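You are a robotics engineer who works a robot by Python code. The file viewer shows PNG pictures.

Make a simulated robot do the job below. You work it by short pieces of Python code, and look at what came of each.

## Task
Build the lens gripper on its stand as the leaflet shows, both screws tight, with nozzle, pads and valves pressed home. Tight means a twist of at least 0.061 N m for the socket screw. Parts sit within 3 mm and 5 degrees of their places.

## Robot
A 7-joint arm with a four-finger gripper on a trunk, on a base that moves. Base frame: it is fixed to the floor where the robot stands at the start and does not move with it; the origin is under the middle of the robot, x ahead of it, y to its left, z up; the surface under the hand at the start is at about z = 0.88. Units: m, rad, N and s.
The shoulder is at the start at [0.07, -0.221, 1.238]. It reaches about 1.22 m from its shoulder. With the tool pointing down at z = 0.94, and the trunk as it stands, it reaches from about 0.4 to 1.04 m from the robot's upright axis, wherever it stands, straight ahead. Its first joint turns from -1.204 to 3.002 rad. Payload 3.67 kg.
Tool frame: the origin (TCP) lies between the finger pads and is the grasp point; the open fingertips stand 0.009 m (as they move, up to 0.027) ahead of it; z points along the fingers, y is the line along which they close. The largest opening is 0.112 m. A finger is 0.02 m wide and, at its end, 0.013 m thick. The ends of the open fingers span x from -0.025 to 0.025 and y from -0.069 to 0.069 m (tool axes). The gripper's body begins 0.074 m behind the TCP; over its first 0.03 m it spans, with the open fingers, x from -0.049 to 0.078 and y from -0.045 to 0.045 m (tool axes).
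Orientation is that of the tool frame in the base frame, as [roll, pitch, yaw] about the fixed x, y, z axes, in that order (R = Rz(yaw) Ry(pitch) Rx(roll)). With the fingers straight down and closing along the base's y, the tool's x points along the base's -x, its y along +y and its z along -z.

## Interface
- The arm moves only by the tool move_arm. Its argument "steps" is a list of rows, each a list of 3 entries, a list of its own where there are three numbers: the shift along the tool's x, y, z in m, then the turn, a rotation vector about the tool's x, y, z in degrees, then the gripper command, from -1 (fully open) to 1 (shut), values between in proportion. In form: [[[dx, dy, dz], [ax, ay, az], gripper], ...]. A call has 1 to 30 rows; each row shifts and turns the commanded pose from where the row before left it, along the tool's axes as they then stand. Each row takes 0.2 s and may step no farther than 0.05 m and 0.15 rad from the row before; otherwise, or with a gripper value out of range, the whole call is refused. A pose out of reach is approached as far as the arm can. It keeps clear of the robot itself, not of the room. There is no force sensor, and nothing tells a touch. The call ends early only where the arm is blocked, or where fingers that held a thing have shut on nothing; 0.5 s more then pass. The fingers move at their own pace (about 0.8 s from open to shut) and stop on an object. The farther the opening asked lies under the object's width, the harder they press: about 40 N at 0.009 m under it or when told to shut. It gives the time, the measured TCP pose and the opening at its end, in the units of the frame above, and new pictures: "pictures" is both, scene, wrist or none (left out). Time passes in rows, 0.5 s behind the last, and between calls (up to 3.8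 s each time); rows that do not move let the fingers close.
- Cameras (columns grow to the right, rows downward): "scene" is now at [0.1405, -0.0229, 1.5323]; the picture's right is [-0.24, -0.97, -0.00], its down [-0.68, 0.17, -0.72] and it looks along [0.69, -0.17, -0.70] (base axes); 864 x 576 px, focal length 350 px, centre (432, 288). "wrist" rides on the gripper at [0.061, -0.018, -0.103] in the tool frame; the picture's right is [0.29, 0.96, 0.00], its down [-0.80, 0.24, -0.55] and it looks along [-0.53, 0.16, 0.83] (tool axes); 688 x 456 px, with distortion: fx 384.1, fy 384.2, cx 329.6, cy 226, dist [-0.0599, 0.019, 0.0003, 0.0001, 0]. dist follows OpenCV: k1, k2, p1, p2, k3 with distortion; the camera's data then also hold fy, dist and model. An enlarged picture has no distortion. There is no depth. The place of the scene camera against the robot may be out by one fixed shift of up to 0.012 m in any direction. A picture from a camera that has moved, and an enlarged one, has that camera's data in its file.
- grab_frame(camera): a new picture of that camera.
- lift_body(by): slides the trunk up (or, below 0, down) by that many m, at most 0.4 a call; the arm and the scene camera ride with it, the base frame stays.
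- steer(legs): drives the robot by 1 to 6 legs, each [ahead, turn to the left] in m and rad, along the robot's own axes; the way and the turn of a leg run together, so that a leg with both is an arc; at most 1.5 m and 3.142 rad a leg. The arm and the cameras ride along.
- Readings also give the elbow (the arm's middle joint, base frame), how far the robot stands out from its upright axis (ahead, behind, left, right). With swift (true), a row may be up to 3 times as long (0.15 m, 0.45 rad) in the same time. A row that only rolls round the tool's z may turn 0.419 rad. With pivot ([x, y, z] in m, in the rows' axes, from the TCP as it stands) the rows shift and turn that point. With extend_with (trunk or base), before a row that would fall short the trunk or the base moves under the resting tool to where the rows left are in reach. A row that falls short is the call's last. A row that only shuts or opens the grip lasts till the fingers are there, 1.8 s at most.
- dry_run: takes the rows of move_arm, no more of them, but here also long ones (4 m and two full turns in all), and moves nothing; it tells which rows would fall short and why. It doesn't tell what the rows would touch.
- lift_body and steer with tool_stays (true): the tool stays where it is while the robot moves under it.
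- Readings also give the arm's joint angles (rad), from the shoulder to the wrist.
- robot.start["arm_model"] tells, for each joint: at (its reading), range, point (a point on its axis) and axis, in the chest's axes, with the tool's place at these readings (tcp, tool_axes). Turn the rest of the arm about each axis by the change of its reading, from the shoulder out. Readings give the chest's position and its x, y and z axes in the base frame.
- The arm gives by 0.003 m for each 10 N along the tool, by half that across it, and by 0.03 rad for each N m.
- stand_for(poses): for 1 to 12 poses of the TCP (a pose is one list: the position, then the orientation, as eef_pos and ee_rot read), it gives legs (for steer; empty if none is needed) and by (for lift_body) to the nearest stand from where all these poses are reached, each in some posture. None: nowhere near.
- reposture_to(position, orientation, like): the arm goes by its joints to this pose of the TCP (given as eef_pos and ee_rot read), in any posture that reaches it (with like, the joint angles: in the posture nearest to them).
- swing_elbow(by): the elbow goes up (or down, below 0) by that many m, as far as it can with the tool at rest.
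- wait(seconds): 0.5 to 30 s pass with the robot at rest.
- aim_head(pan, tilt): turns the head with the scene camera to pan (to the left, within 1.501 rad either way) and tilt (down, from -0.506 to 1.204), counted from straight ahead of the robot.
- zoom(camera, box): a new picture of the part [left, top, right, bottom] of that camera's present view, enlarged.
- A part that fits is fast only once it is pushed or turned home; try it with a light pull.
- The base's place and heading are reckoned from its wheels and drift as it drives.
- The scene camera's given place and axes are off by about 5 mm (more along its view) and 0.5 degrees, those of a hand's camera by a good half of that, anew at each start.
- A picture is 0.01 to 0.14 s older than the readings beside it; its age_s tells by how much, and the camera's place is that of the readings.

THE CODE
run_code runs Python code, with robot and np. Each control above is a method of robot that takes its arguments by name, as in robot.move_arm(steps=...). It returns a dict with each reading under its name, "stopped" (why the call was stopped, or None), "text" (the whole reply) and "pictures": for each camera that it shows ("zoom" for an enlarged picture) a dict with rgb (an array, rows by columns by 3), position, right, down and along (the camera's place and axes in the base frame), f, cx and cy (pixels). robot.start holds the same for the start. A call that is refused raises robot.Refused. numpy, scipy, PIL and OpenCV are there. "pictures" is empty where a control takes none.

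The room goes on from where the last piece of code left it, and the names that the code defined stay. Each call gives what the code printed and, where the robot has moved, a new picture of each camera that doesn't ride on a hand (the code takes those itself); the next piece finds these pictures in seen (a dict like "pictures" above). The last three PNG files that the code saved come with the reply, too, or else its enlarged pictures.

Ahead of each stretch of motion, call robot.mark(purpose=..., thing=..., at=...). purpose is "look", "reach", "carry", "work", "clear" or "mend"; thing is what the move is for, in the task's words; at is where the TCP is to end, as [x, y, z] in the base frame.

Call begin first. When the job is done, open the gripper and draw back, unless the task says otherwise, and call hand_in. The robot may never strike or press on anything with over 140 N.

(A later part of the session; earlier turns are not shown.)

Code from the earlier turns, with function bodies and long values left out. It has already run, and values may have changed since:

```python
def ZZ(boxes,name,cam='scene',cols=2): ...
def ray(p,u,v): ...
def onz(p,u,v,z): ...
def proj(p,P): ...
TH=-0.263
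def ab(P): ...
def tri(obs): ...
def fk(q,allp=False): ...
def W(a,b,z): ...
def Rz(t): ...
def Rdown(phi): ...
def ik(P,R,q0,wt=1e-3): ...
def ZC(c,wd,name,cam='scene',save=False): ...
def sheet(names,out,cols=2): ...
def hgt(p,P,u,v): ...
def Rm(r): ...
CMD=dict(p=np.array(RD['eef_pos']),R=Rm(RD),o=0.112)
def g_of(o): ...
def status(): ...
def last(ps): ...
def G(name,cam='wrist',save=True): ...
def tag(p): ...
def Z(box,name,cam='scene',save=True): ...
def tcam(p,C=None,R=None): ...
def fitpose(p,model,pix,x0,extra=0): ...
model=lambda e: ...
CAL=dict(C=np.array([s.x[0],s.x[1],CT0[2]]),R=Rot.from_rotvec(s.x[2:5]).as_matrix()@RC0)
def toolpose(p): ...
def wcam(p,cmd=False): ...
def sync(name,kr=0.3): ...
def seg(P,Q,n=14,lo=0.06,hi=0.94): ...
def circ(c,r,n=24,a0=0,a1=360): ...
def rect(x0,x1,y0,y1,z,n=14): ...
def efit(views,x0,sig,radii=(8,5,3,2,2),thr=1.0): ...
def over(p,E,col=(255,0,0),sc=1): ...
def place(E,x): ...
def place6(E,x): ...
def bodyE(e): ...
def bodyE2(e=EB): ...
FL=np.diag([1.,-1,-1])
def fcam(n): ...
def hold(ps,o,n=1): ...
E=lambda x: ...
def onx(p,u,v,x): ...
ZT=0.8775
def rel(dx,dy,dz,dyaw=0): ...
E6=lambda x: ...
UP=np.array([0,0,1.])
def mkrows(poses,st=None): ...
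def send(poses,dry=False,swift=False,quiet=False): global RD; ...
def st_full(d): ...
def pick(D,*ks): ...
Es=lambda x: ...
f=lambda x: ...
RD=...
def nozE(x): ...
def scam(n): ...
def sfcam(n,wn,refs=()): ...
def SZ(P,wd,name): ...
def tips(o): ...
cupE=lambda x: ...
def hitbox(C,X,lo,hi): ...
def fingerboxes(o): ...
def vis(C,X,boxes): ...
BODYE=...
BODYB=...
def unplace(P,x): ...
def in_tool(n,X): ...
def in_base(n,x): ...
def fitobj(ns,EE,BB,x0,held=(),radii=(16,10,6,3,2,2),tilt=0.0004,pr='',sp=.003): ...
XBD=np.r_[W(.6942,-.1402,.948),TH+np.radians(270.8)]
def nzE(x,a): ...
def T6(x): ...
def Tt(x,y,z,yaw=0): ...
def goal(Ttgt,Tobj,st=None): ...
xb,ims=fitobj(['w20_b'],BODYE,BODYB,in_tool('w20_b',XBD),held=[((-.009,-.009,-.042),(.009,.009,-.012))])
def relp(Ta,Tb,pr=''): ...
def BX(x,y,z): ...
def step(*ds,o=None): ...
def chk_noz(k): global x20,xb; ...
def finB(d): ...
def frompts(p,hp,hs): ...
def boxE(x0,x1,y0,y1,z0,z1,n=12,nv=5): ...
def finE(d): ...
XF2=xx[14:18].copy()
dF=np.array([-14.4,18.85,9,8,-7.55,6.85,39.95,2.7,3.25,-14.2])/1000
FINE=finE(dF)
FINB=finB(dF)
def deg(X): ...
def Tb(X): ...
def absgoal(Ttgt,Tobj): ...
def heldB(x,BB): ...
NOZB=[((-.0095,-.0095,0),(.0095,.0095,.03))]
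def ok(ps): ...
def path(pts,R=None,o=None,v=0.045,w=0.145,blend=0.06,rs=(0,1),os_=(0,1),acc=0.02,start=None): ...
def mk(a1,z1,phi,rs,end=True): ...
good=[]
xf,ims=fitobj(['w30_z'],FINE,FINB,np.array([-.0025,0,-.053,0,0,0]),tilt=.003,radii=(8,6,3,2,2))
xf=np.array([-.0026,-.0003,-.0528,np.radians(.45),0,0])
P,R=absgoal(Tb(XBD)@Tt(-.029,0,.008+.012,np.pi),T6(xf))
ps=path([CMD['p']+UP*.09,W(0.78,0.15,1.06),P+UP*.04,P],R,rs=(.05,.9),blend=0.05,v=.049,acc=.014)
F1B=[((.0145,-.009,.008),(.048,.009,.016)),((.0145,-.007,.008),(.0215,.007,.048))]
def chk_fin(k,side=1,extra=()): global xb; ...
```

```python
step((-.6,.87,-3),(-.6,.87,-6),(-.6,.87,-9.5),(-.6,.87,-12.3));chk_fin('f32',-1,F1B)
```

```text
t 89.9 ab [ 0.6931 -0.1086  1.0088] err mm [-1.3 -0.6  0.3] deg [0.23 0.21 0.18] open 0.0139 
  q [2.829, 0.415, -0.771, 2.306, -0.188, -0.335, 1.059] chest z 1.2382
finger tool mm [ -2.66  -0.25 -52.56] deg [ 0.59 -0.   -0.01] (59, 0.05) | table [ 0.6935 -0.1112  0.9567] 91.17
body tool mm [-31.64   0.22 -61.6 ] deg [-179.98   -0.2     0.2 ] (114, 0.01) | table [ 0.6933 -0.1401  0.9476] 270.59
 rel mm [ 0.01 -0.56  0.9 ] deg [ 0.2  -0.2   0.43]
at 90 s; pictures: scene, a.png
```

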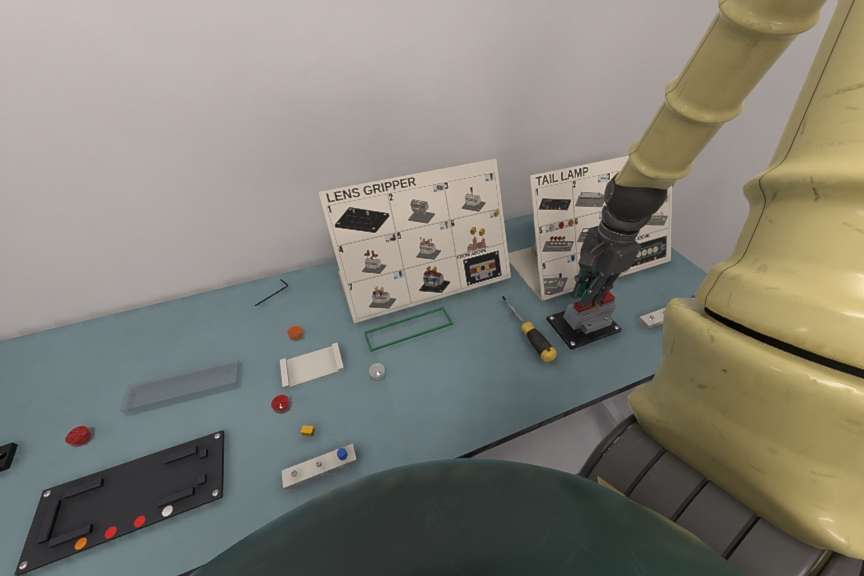

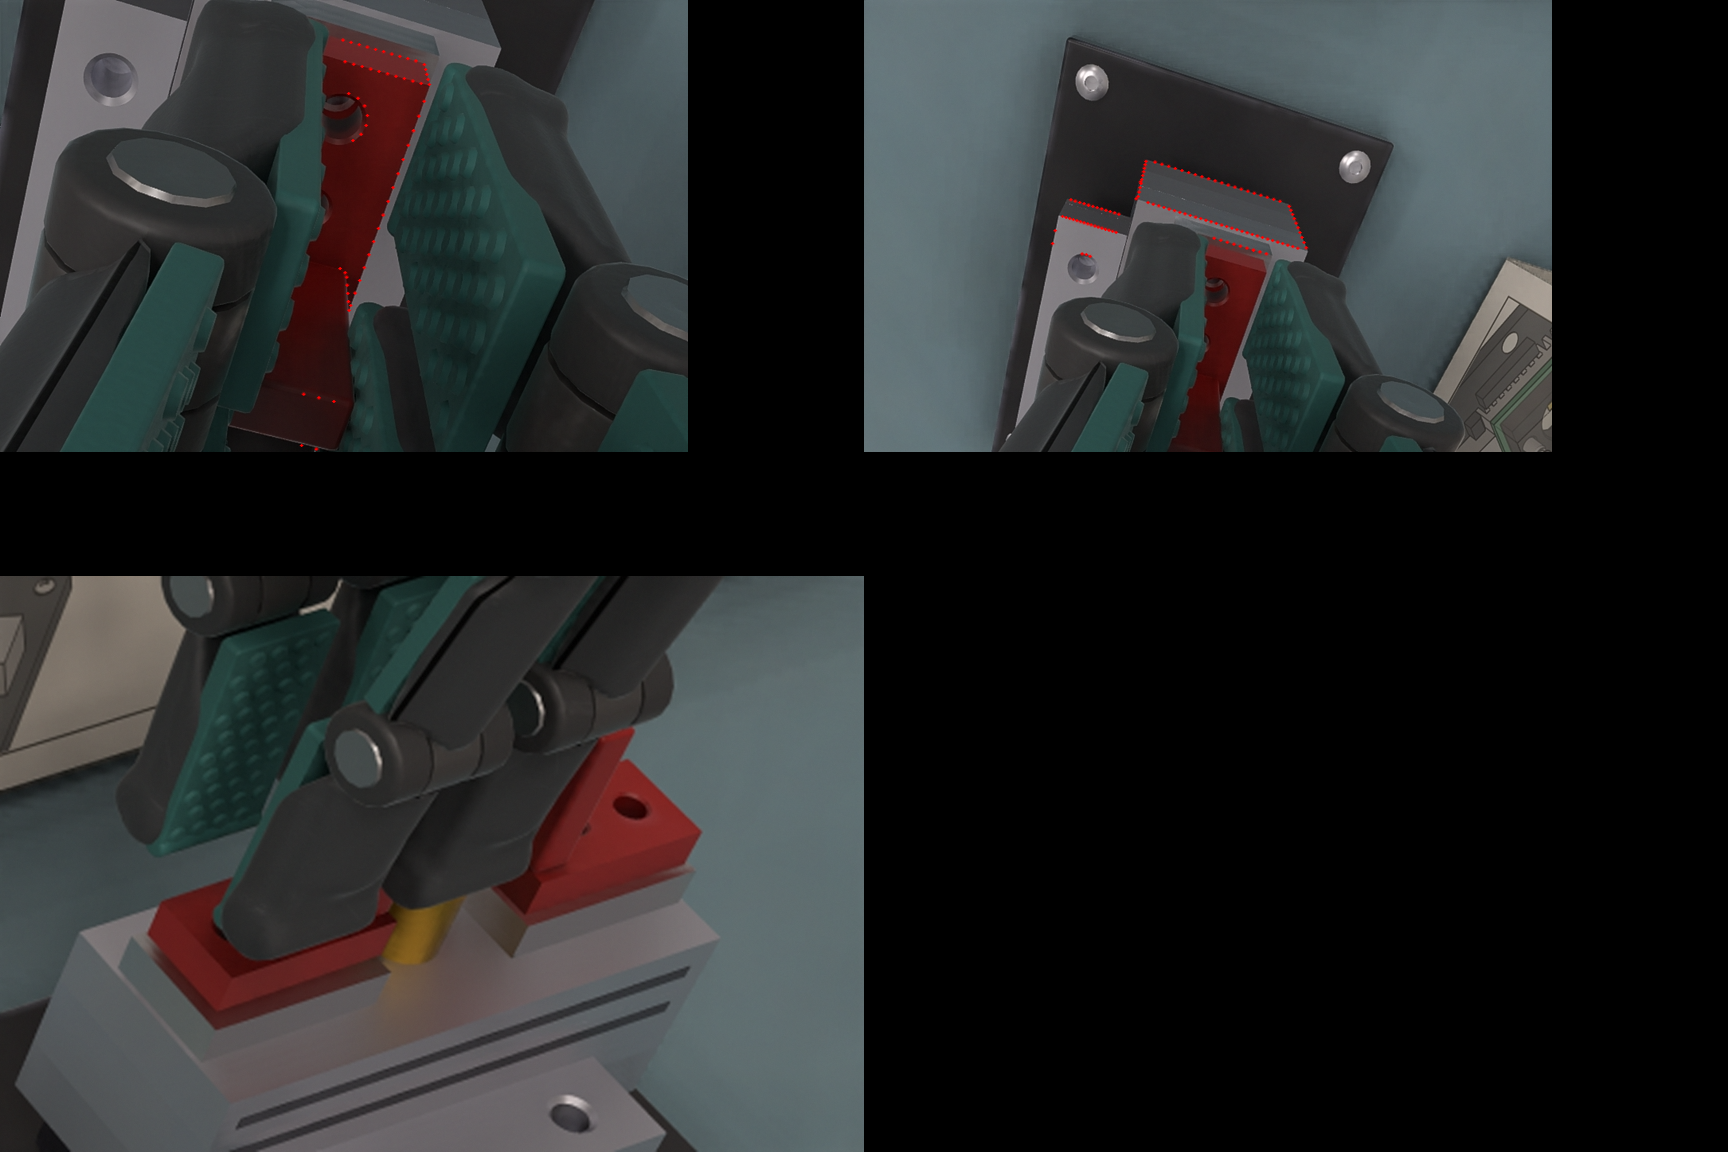

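```python
step((0,-.3,-1.5));chk_fin('f33',-1,F1B)
```

```text
t 90.4 ab [ 0.6929 -0.1093  1.0072] err mm [-1.1 -1.3  0.2] deg [0.23 0.09 0.29] open 0.0139 
  q [2.829, 0.417, -0.773, 2.307, -0.188, -0.328, 1.058] chest z 1.2382
finger tool mm [ -2.66  -0.26 -52.59] deg [ 0.6 -0.  -0. ] (59, 0.21) | table [ 0.6941 -0.1117  0.9551] 91.33
body tool mm [-31.53  -0.15 -59.74] deg [-180.02   -0.09    0.25] (116, 0.01) | table [ 0.6944 -0.1405  0.9478] 270.71
 rel mm [-0.1  -0.16 -0.94] deg [ 0.09 -0.25  0.47]
at 90 s; pictures: scene, a.png
```

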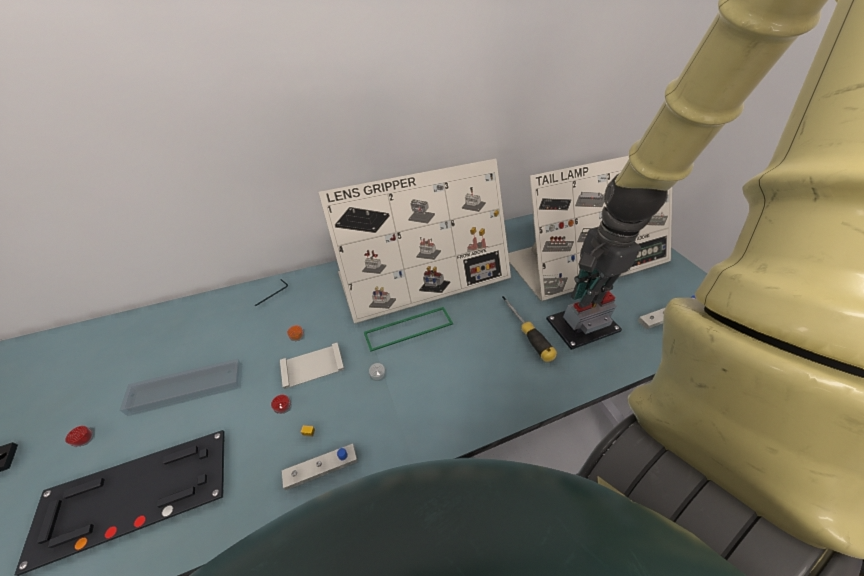

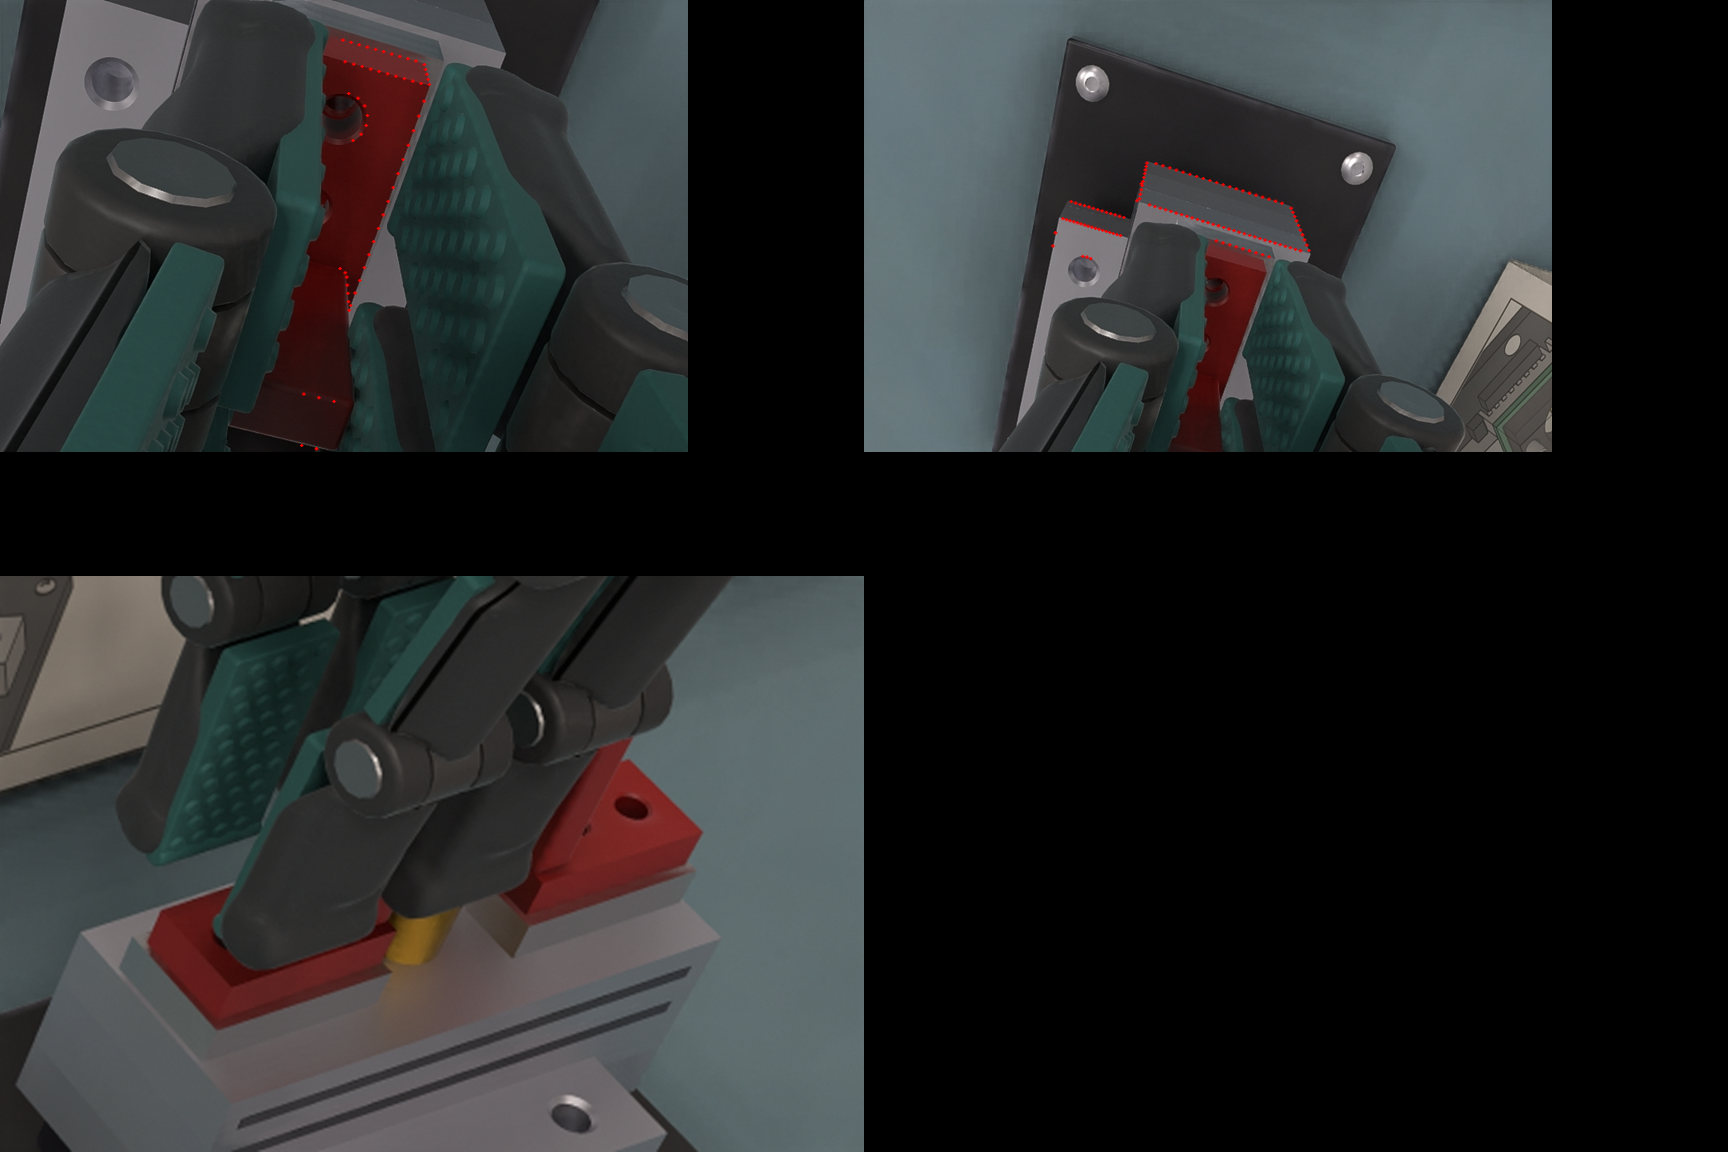

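```python
robot.mark(purpose='clear',thing='red finger',at=list(CMD['p']+UP*.05))
ps=[(CMD['p']+UP*0.0003,CMD['R'],0.028)];ps=hold(ps,0.028,1)
ps+=path([CMD['p']+UP*.05],start=last(ps))
send(ps)
G('w34');ZC((335,150),260,'w34_z','wrist');SZ(W(.694,-.14,.96),78,'s34')
xb,i2=fitobj(['w34_z'],BODYE,BODYB+NOZB+F1B,in_tool('w34_z',XBD),pr='body')
sheet(['w34_z','s34'],'a')
robot.mark(purpose='reach',thing='socket screw',at=list(W(.646,-.3135,.92)))
RD0=RD
RD=robot.steer(legs=[[0,-0.33]]);print(RD['text'])
```

```text
t 92.3 ab [ 0.6938 -0.1091  1.0575] err mm [-0.2 -1.1  0.5] deg [0.23 0.09 0.29] open 0.0282 
  q [2.92, 0.354, -0.789, 2.306, -0.192, -0.436, 1.063] chest z 1.2373
body tool mm [ -32.94   -1.19 -109.06] deg [-179.91   -0.08    0.25] (176, 0.2) | table [ 0.6952 -0.1413  0.9482] 270.72
clock: 93.8
eef_pos: [0.4246, -0.3581, 1.0566]
ee_rot: [-3.139, -0.003, 0.979]
opening: 0.0282
joint angles: [2.916, 0.354, -0.791, 2.306, -0.187, -0.438, 1.066]
elbow: [0.3231, -0.1493, 1.6987]
trunk travel left (down, up): [-0.686, 0.154]
robot x, y, heading: [0.3164, 0.3236, -0.422]
stands out: [0.451, 0.28, 0.3, 0.646]
chest position: [0.315, 0.3226, 1.2373]
chest axes: [[0.9133, -0.4072, -0.0006], [0.4072, 0.9133, 0.0002], [0.0005, -0.0004, 1.0]]
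head pan, tilt: [-0.548, 0.799]
at 94 s; pictures: scene, w34.png, a.png
```

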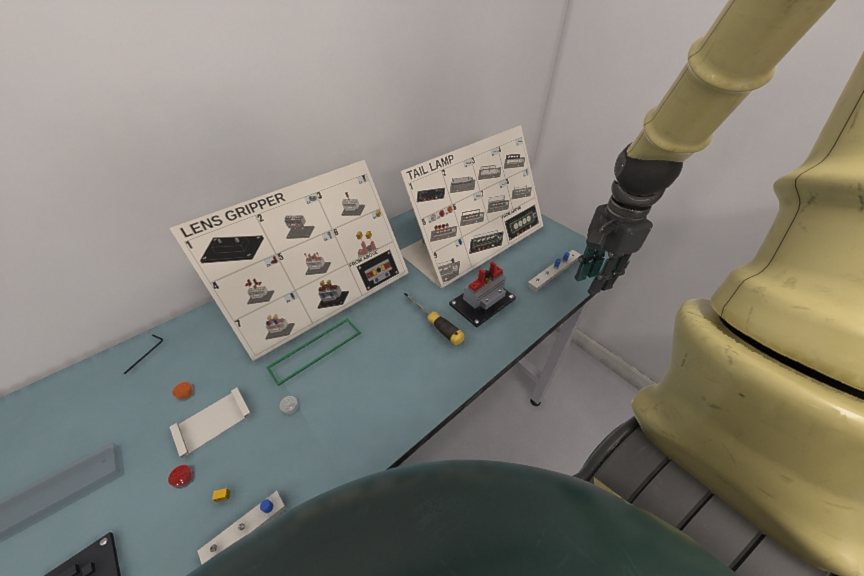

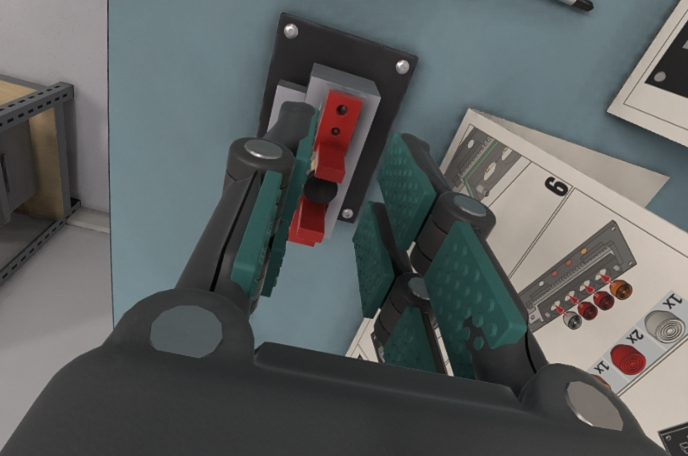

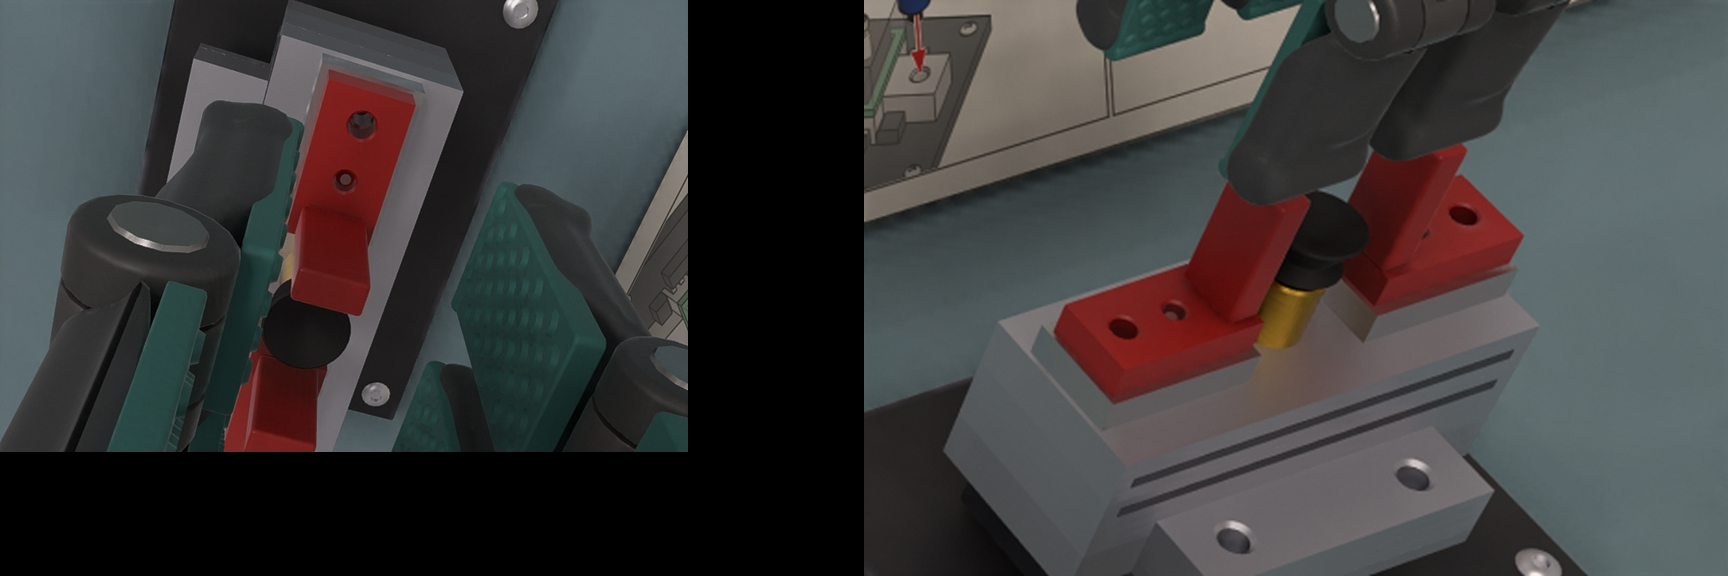

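```python
G('w35',save=False);P,R=toolpose('w35');CMD.update(p=P,R=R)
SZ(W(.694,-.14,.94),66,'s35');SZ(W(.646,-.37,.895),72,'s35r');SZ(W(.646,-.313,.895),24,'s35s');SZ(W(1.06,.53,.88),60,'s35k')
def sfit(n,X0,radii=(24,16,10,6,3,2,2)):
    p=scam(n);m=vis(unplace(p['position'],np.r_[X0,0,0]),BODYE[:,0],BODYB+NOZB+F1B+F2B)
    E=lambda x:place(BODYE[m],x)
    x,q=efit([(p,E)],X0,[.01,.01,1e-6,.03],radii=radii);print(ab(x[:3]),deg(x),q);return x,over(p,E(x))
F2B=[((-.048,-.009,.008),(-.0145,.009,.016)),((-.0215,-.007,.008),(-.0145,.007,.048))]
x,im=sfit('s34',XBD);x2_,im2=sfit('s35',XBD)
sheet([im2,'s35r','s35s','s35k'],'a')
```

```text
[ 0.6946 -0.14    0.948 ] 270.5174526887415 (290, 0.26)
[ 0.6964 -0.1365  0.948 ] 270.6316641394324 (288, 0.25)
at 94 s; pictures: a.png
```

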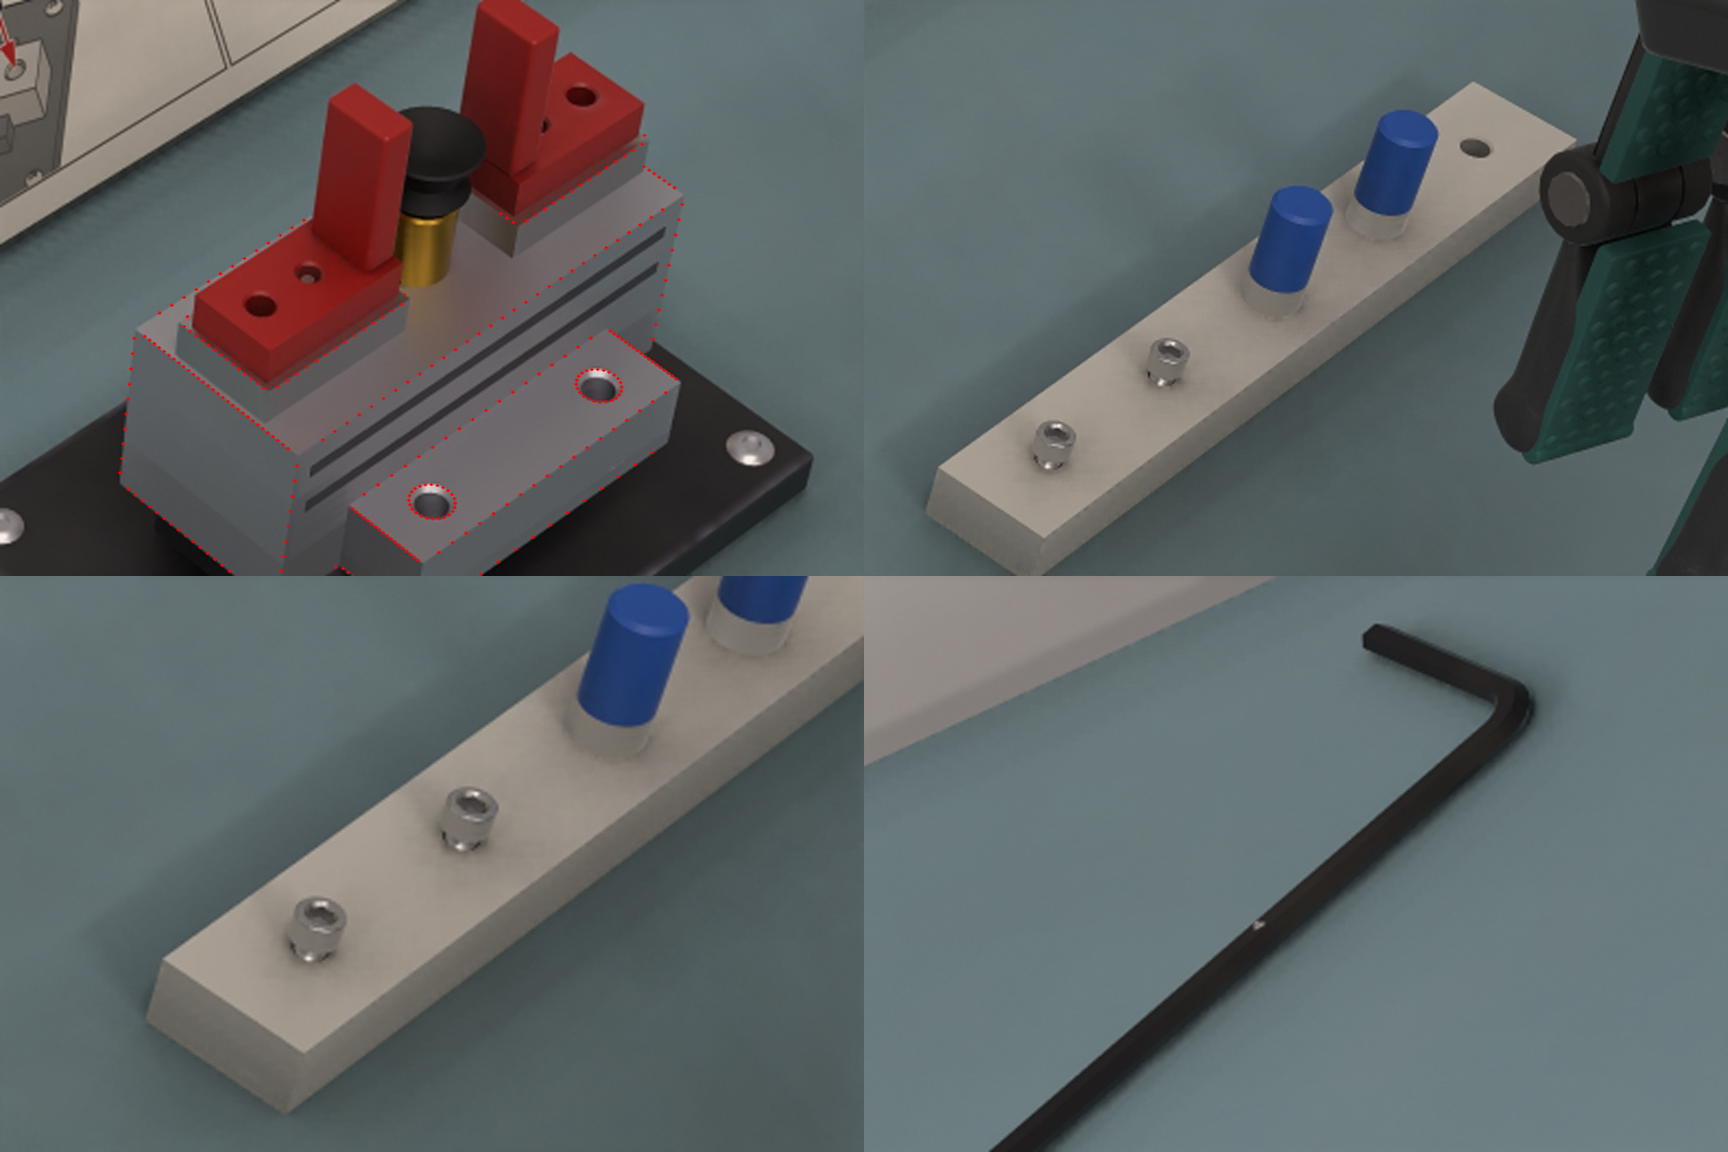

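```python
XBD=np.r_[W(.696,-.1368,.948),TH+np.radians(270.9)]
p=scam('s35s');SCR=[onz(p,321,912-576,ZT+.023),onz(p,473,803-576,ZT+.023)];print([ab(s) for s in SCR],ab(onz(p,313,950-576,ZT+.014)))
R=Rdown(150);P=SCR[0]-R@FL@np.array([.0195,0,-.037])
send(path([P+UP*.04,P],R,0.02,acc=.012,rs=(0,.9)));print(RD['chest axes'][2])
G('w36');ZC((358,118),120,'w36_z','wrist');SZ(SCR[0]+UP*.01,42,'s36');sheet(['w36_z',over(sfcam('s36','w36'),tips(RD['opening']))],'a')
```

```text
[array([ 0.6479, -0.2866,  0.9005]), array([ 0.6482, -0.3262,  0.9005])] [ 0.6478 -0.2875  0.8915]
t 97.0 ab [ 0.6655 -0.2971  0.9374] err mm [ 0.7 -0.8 -0.1] deg [ 0.04  0.24 -0.06] open 0.0189 
  q [2.634, 0.7, -0.401, 1.95, -0.723, -0.525, 0.293] chest z 1.2373
[0.0, -0.0006, 1.0]
at 97 s; pictures: scene, w36.png, a.png
```

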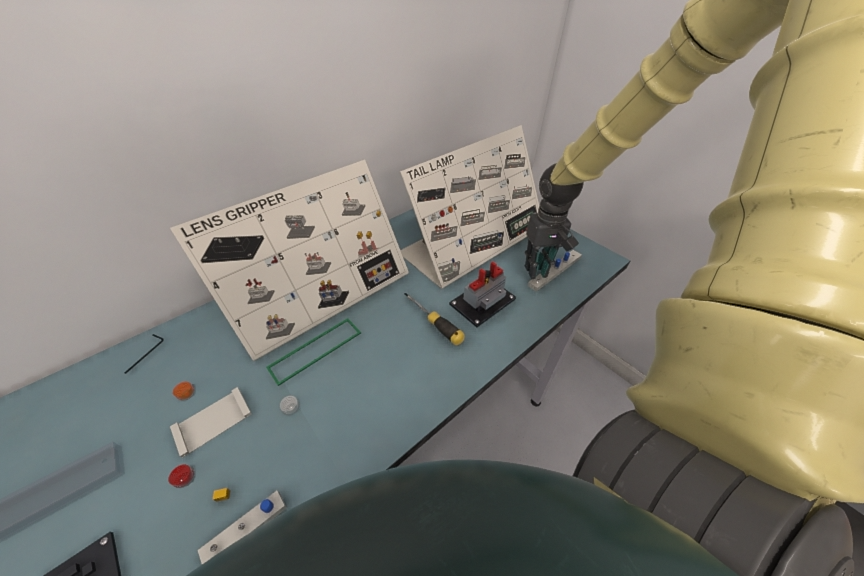

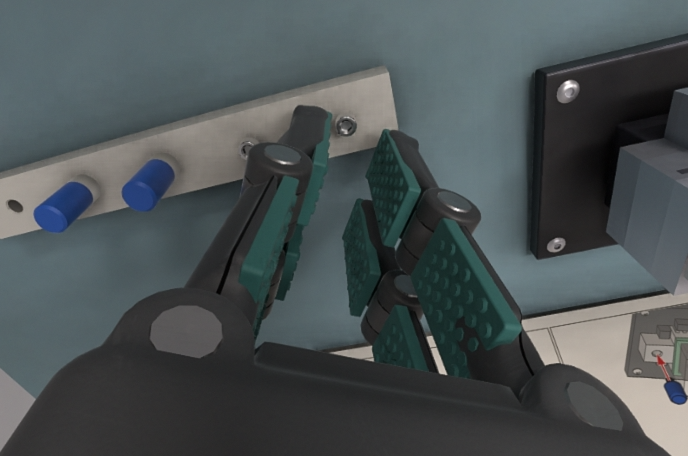

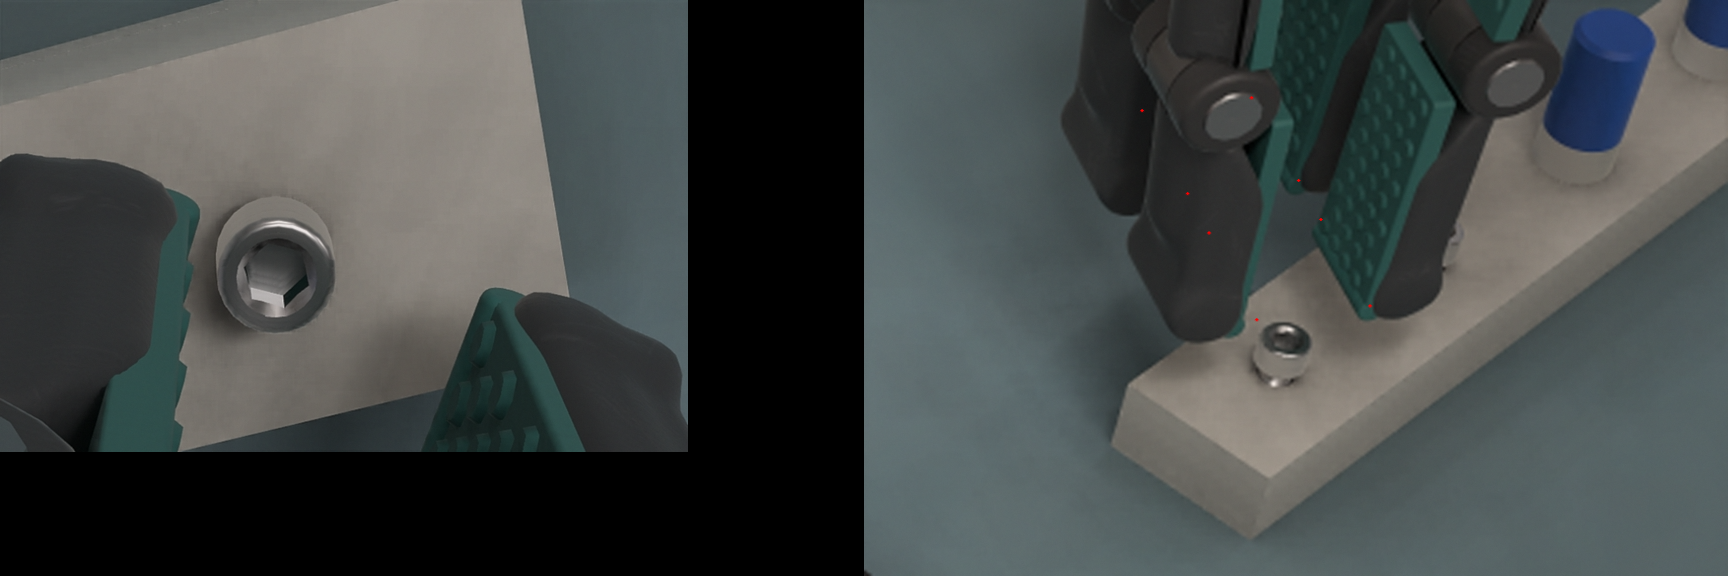

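```python
o=RD['opening']
sc=sfcam('s36','w36',[((.025,o/2,-.027),(500,319)),((.025,-o/2,-.027),(379,336)),((.0047,o/2,-.027),(450,238))])
p=fcam('w36_z')
X,e=tri([(sc,423,340),(p,277,278)]);print(X*1000,e*1000)
def headE(x,r=.00425):
    C=FL@CAL['C'];a=np.degrees(np.arctan2(C[1]-x[1],C[0]-x[0]))
    return place6(np.vstack([circ((0,0,-.0004),r,20,a+90,a+275),circ((0,0,-.005),r,20,a-90,a+95)]),x)
xs,q=efit([(p,headE)],np.r_[X,0,0,0],[.002]*3+[1e-6,.02,.02],radii=(8,5,3,2,2));print(xs*1000,q)
print('rack corner',tri([(sc,265,384),(fcam('w36'),399,140)]),tri([(sc,406,479),(fcam('w36'),389,71)]))
ZC((610,165),200,'w36_b','wrist')
xb,i2=fitobj(['w36_b'],BODYE,BODYB+NOZB+F1B,in_tool('w36_b',XBD),pr='body',radii=(24,16,10,6,3,2,2))
sheet([over(p,headE(xs))]+i2,'a')
```

```text
ref shifts [[-1.2, 1.0, 1.7], [-1.1, 2.1, 2.3], [-1.7, 1.2, 2.4]]
[ 18.415    2.1136 -36.3661] 0.26316624171048036
[ 17.0251   1.6634 -41.6834  -0.     -12.4657   9.0798] (39, 0.21)
rack corner (array([ 0.0165, -0.0218, -0.0446]), np.float64(0.0006129623643192837)) (array([ 0.041 , -0.0077, -0.0439]), np.float64(0.0005041825506382543))
body tool mm [  53.37 -152.1    10.88] deg [121.07  -0.1    0.21] (43, 0.15) | table [ 0.6951 -0.1384  0.9485] 271.01
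at 97 s; pictures: a.png
```

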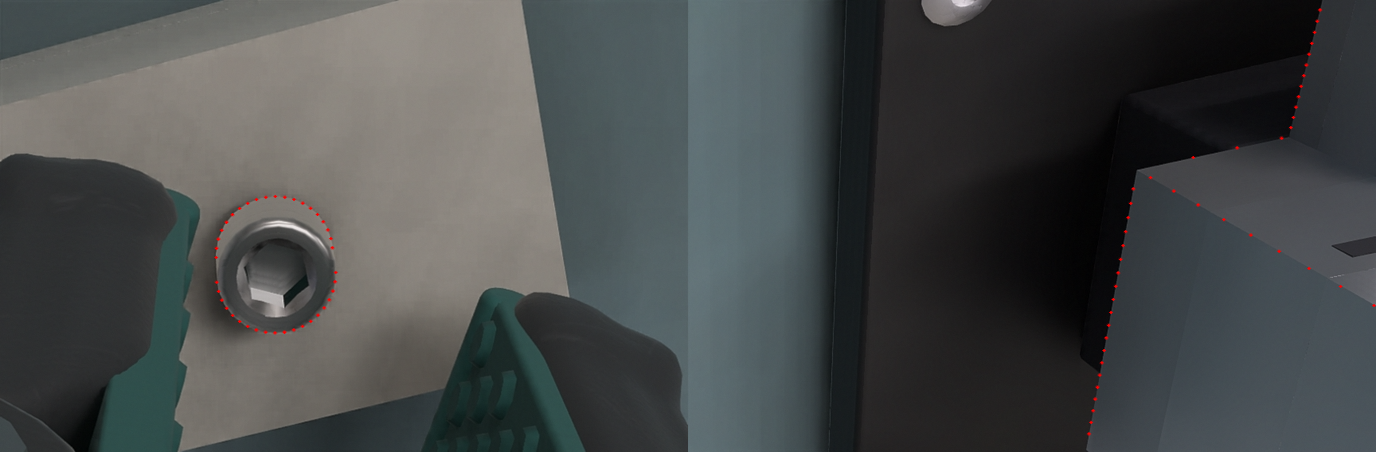

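```python
P,R=rel(.0184-.020,.0021-.0001,-.0158)
send(path([P],R,0.016,v=.008))
ZC((358,125),120,'w37_z','wrist');SZ(SCR[0]+UP*.005,42,'s37')
def headE(x,r=.0041):
    C=FL@CAL['C'];a=np.degrees(np.arctan2(C[1]-x[1],C[0]-x[0]))
    return place6(np.vstack([circ((0,0,-.0004),r,20,a+90,a+275),circ((0,0,-.005),r,20,a-90,a+95)]),x)
p=fcam('w37_z');xs,q=efit([(p,headE)],[.02,0,-.0207,0,0,0],[.002,.002,.0003,1e-6,.02,.02],radii=(16,10,8,5,3,2,2));print(xs*1000,q)
sheet([over(p,headE(xs)),'s37'],'a')
```

```text
t 98.1 ab [ 0.6642 -0.2994  0.9213] err mm [-1.  -0.6 -0.4] deg [ 0.09  0.34 -0.06] open 0.0158 
  q [2.601, 0.709, -0.394, 1.937, -0.724, -0.504, 0.291] chest z 1.2366
[ 19.7057  -0.1097 -20.888    0.     -14.8395  15.0329] (40, 0.2)
at 98 s; pictures: scene, a.png
```

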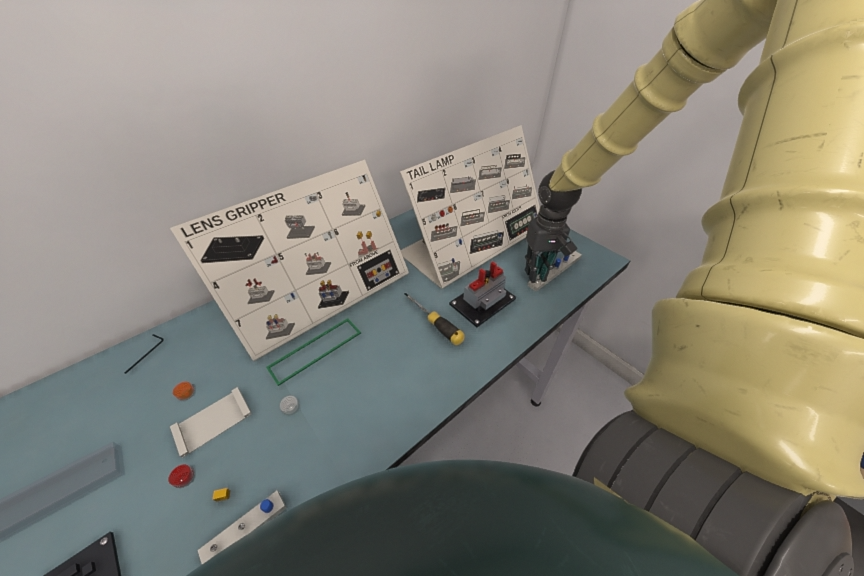

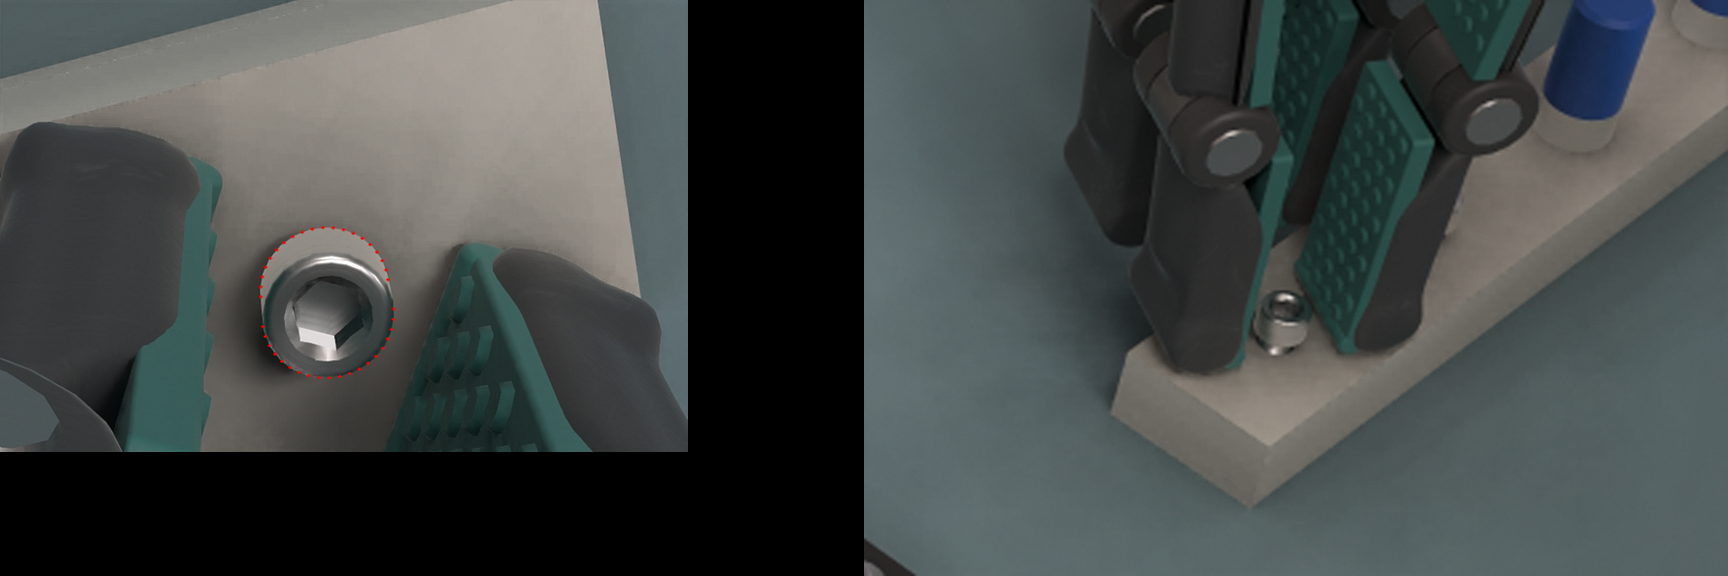

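```python
send(hold([],0.,2))
ZC((358,125),120,'w38_z','wrist');SZ(SCR[0]+UP*.005,42,'s38')
p=fcam('w38_z');xs,q=efit([(p,headE)],xs,[.002,.002,.0003,1e-6,.02,.02],radii=(8,5,3,2,2));print(xs*1000,q)
sheet([over(p,headE(xs)),'s38'],'a')
```

```text
t 98.9 ab [ 0.6639 -0.3002  0.9211] err mm [-1.3 -1.4 -0.6] deg [-0.03  0.02 -0.17] open 0.0083 
  q [2.601, 0.709, -0.396, 1.937, -0.726, -0.499, 0.291] chest z 1.2366
[ 19.4376   0.0284 -20.9016   0.     -13.4756  21.4596] (22, 0.64)
at 99 s; pictures: scene, a.png
```

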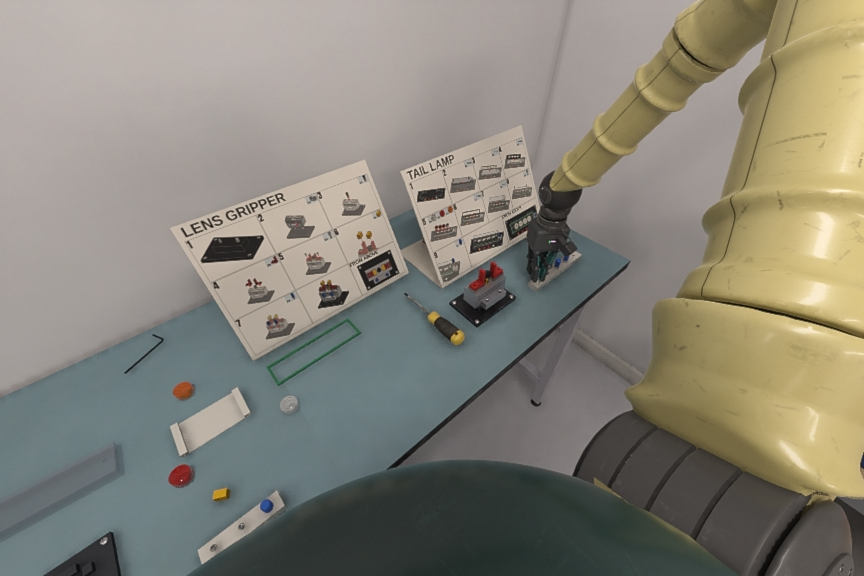

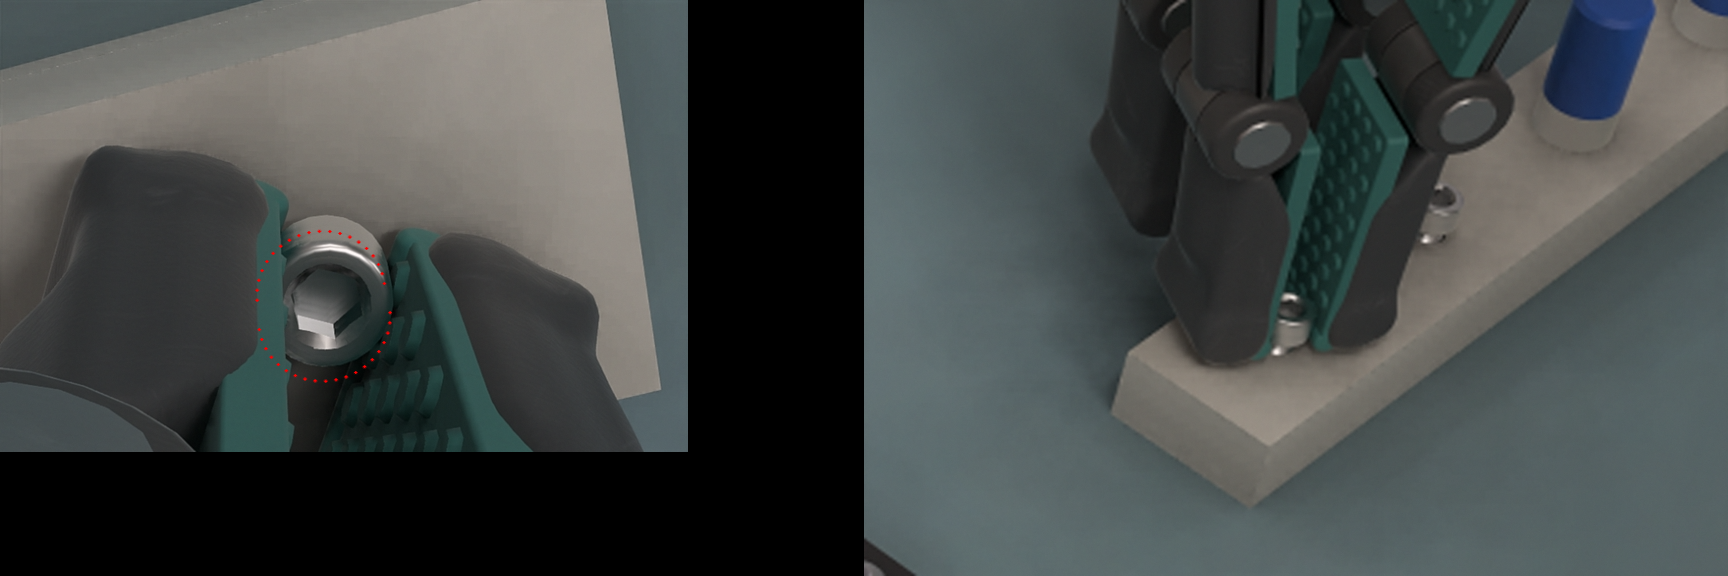

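```python
def headE(x,r=.0041):
    C=FL@CAL['C'];a=np.degrees(np.arctan2(C[1]-x[1],C[0]-x[0]))
    return place6(np.vstack([circ((0,0,-.0004),r,16,a+150,a+260),circ((0,0,-.005),r,16,a-65,a+35)]),x)
xs,q=efit([(p,headE)],[.0205,0,-.0209,0,0,0],[.002,.002,.0001,1e-6,.02,.02],radii=(8,5,3,2,2));print(xs*1000,q)
XBD=np.r_[W(.6953,-.138,.948),TH+np.radians(270.9)]
P,R=absgoal(Tb(XBD)@Tt(.0425,0,.044,np.radians(180+40)),Tt(*xs[:3]))
robot.mark(purpose='carry',thing='socket screw',at=list(P-UP*.015))
sync('w38_z',.3)
send(path([CMD['p']+UP*.07,P+UP*.03+BX(15,0,0),P],R,rs=(.15,.9),blend=0.035,acc=.01))
def chk_scr(k,side=1):
    global xb,xs
    ZC((358,125),120,k+'f','wrist');ZC((340,130),400,k+'b','wrist');SZ(XBD[:3]+BX(side*41,0,25),42,k+'s')
    p=fcam(k+'f');xs,q=efit([(p,headE)],xs,[.002,.002,.00005,1e-6,.02,.02],radii=(12,8,5,3,2,2));print('head',xs*1000,q)
    xb,i2=fitobj([k+'b'],ASME,ASMB,in_tool(k+'b',XBD),pr='body')
    relp(T6(xb)@Tt(side*.041,0,.016),T6(xs));sheet([over(p,headE(xs))]+i2+[k+'s'],'a')
fb=np.vstack([boxE(dF[0],dF[1],-.009,.009,0,.008,16)])
ASME=np.vstack([BODYE,place(fb,[.029,0,.008,0]),place(fb,[-.029,0,.008,np.pi])])
ASME=BODYE
ASMB=BODYB+NOZB+F1B+F2B
chk_scr('c39')
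```

```text
[ 20.369    0.1948 -20.9051  -0.     -13.2275  -1.2909] (32, 0.2)
t 101.7 ab [ 0.7095 -0.1951  1.0136] err mm [0.1 0.7 0.7] deg [-0.1   0.03  0.25] open 0.0083 
  q [2.677, 0.473, -0.318, 2.054, -0.508, -0.536, 0.634] chest z 1.2366
head [ 20.3995   0.2028 -20.9079  -0.     -17.3536   8.0286] (29, 0.24)
body tool mm [ 51.41 -25.79 -65.86] deg [139.77  -0.13  -0.01] (107, 0.05) | table [ 0.6957 -0.1393  0.9477] 270.91
 rel mm [-0.61  0.26 29.01] deg [   0.18    1.26 -139.77]
at 102 s; pictures: scene, a.png
```

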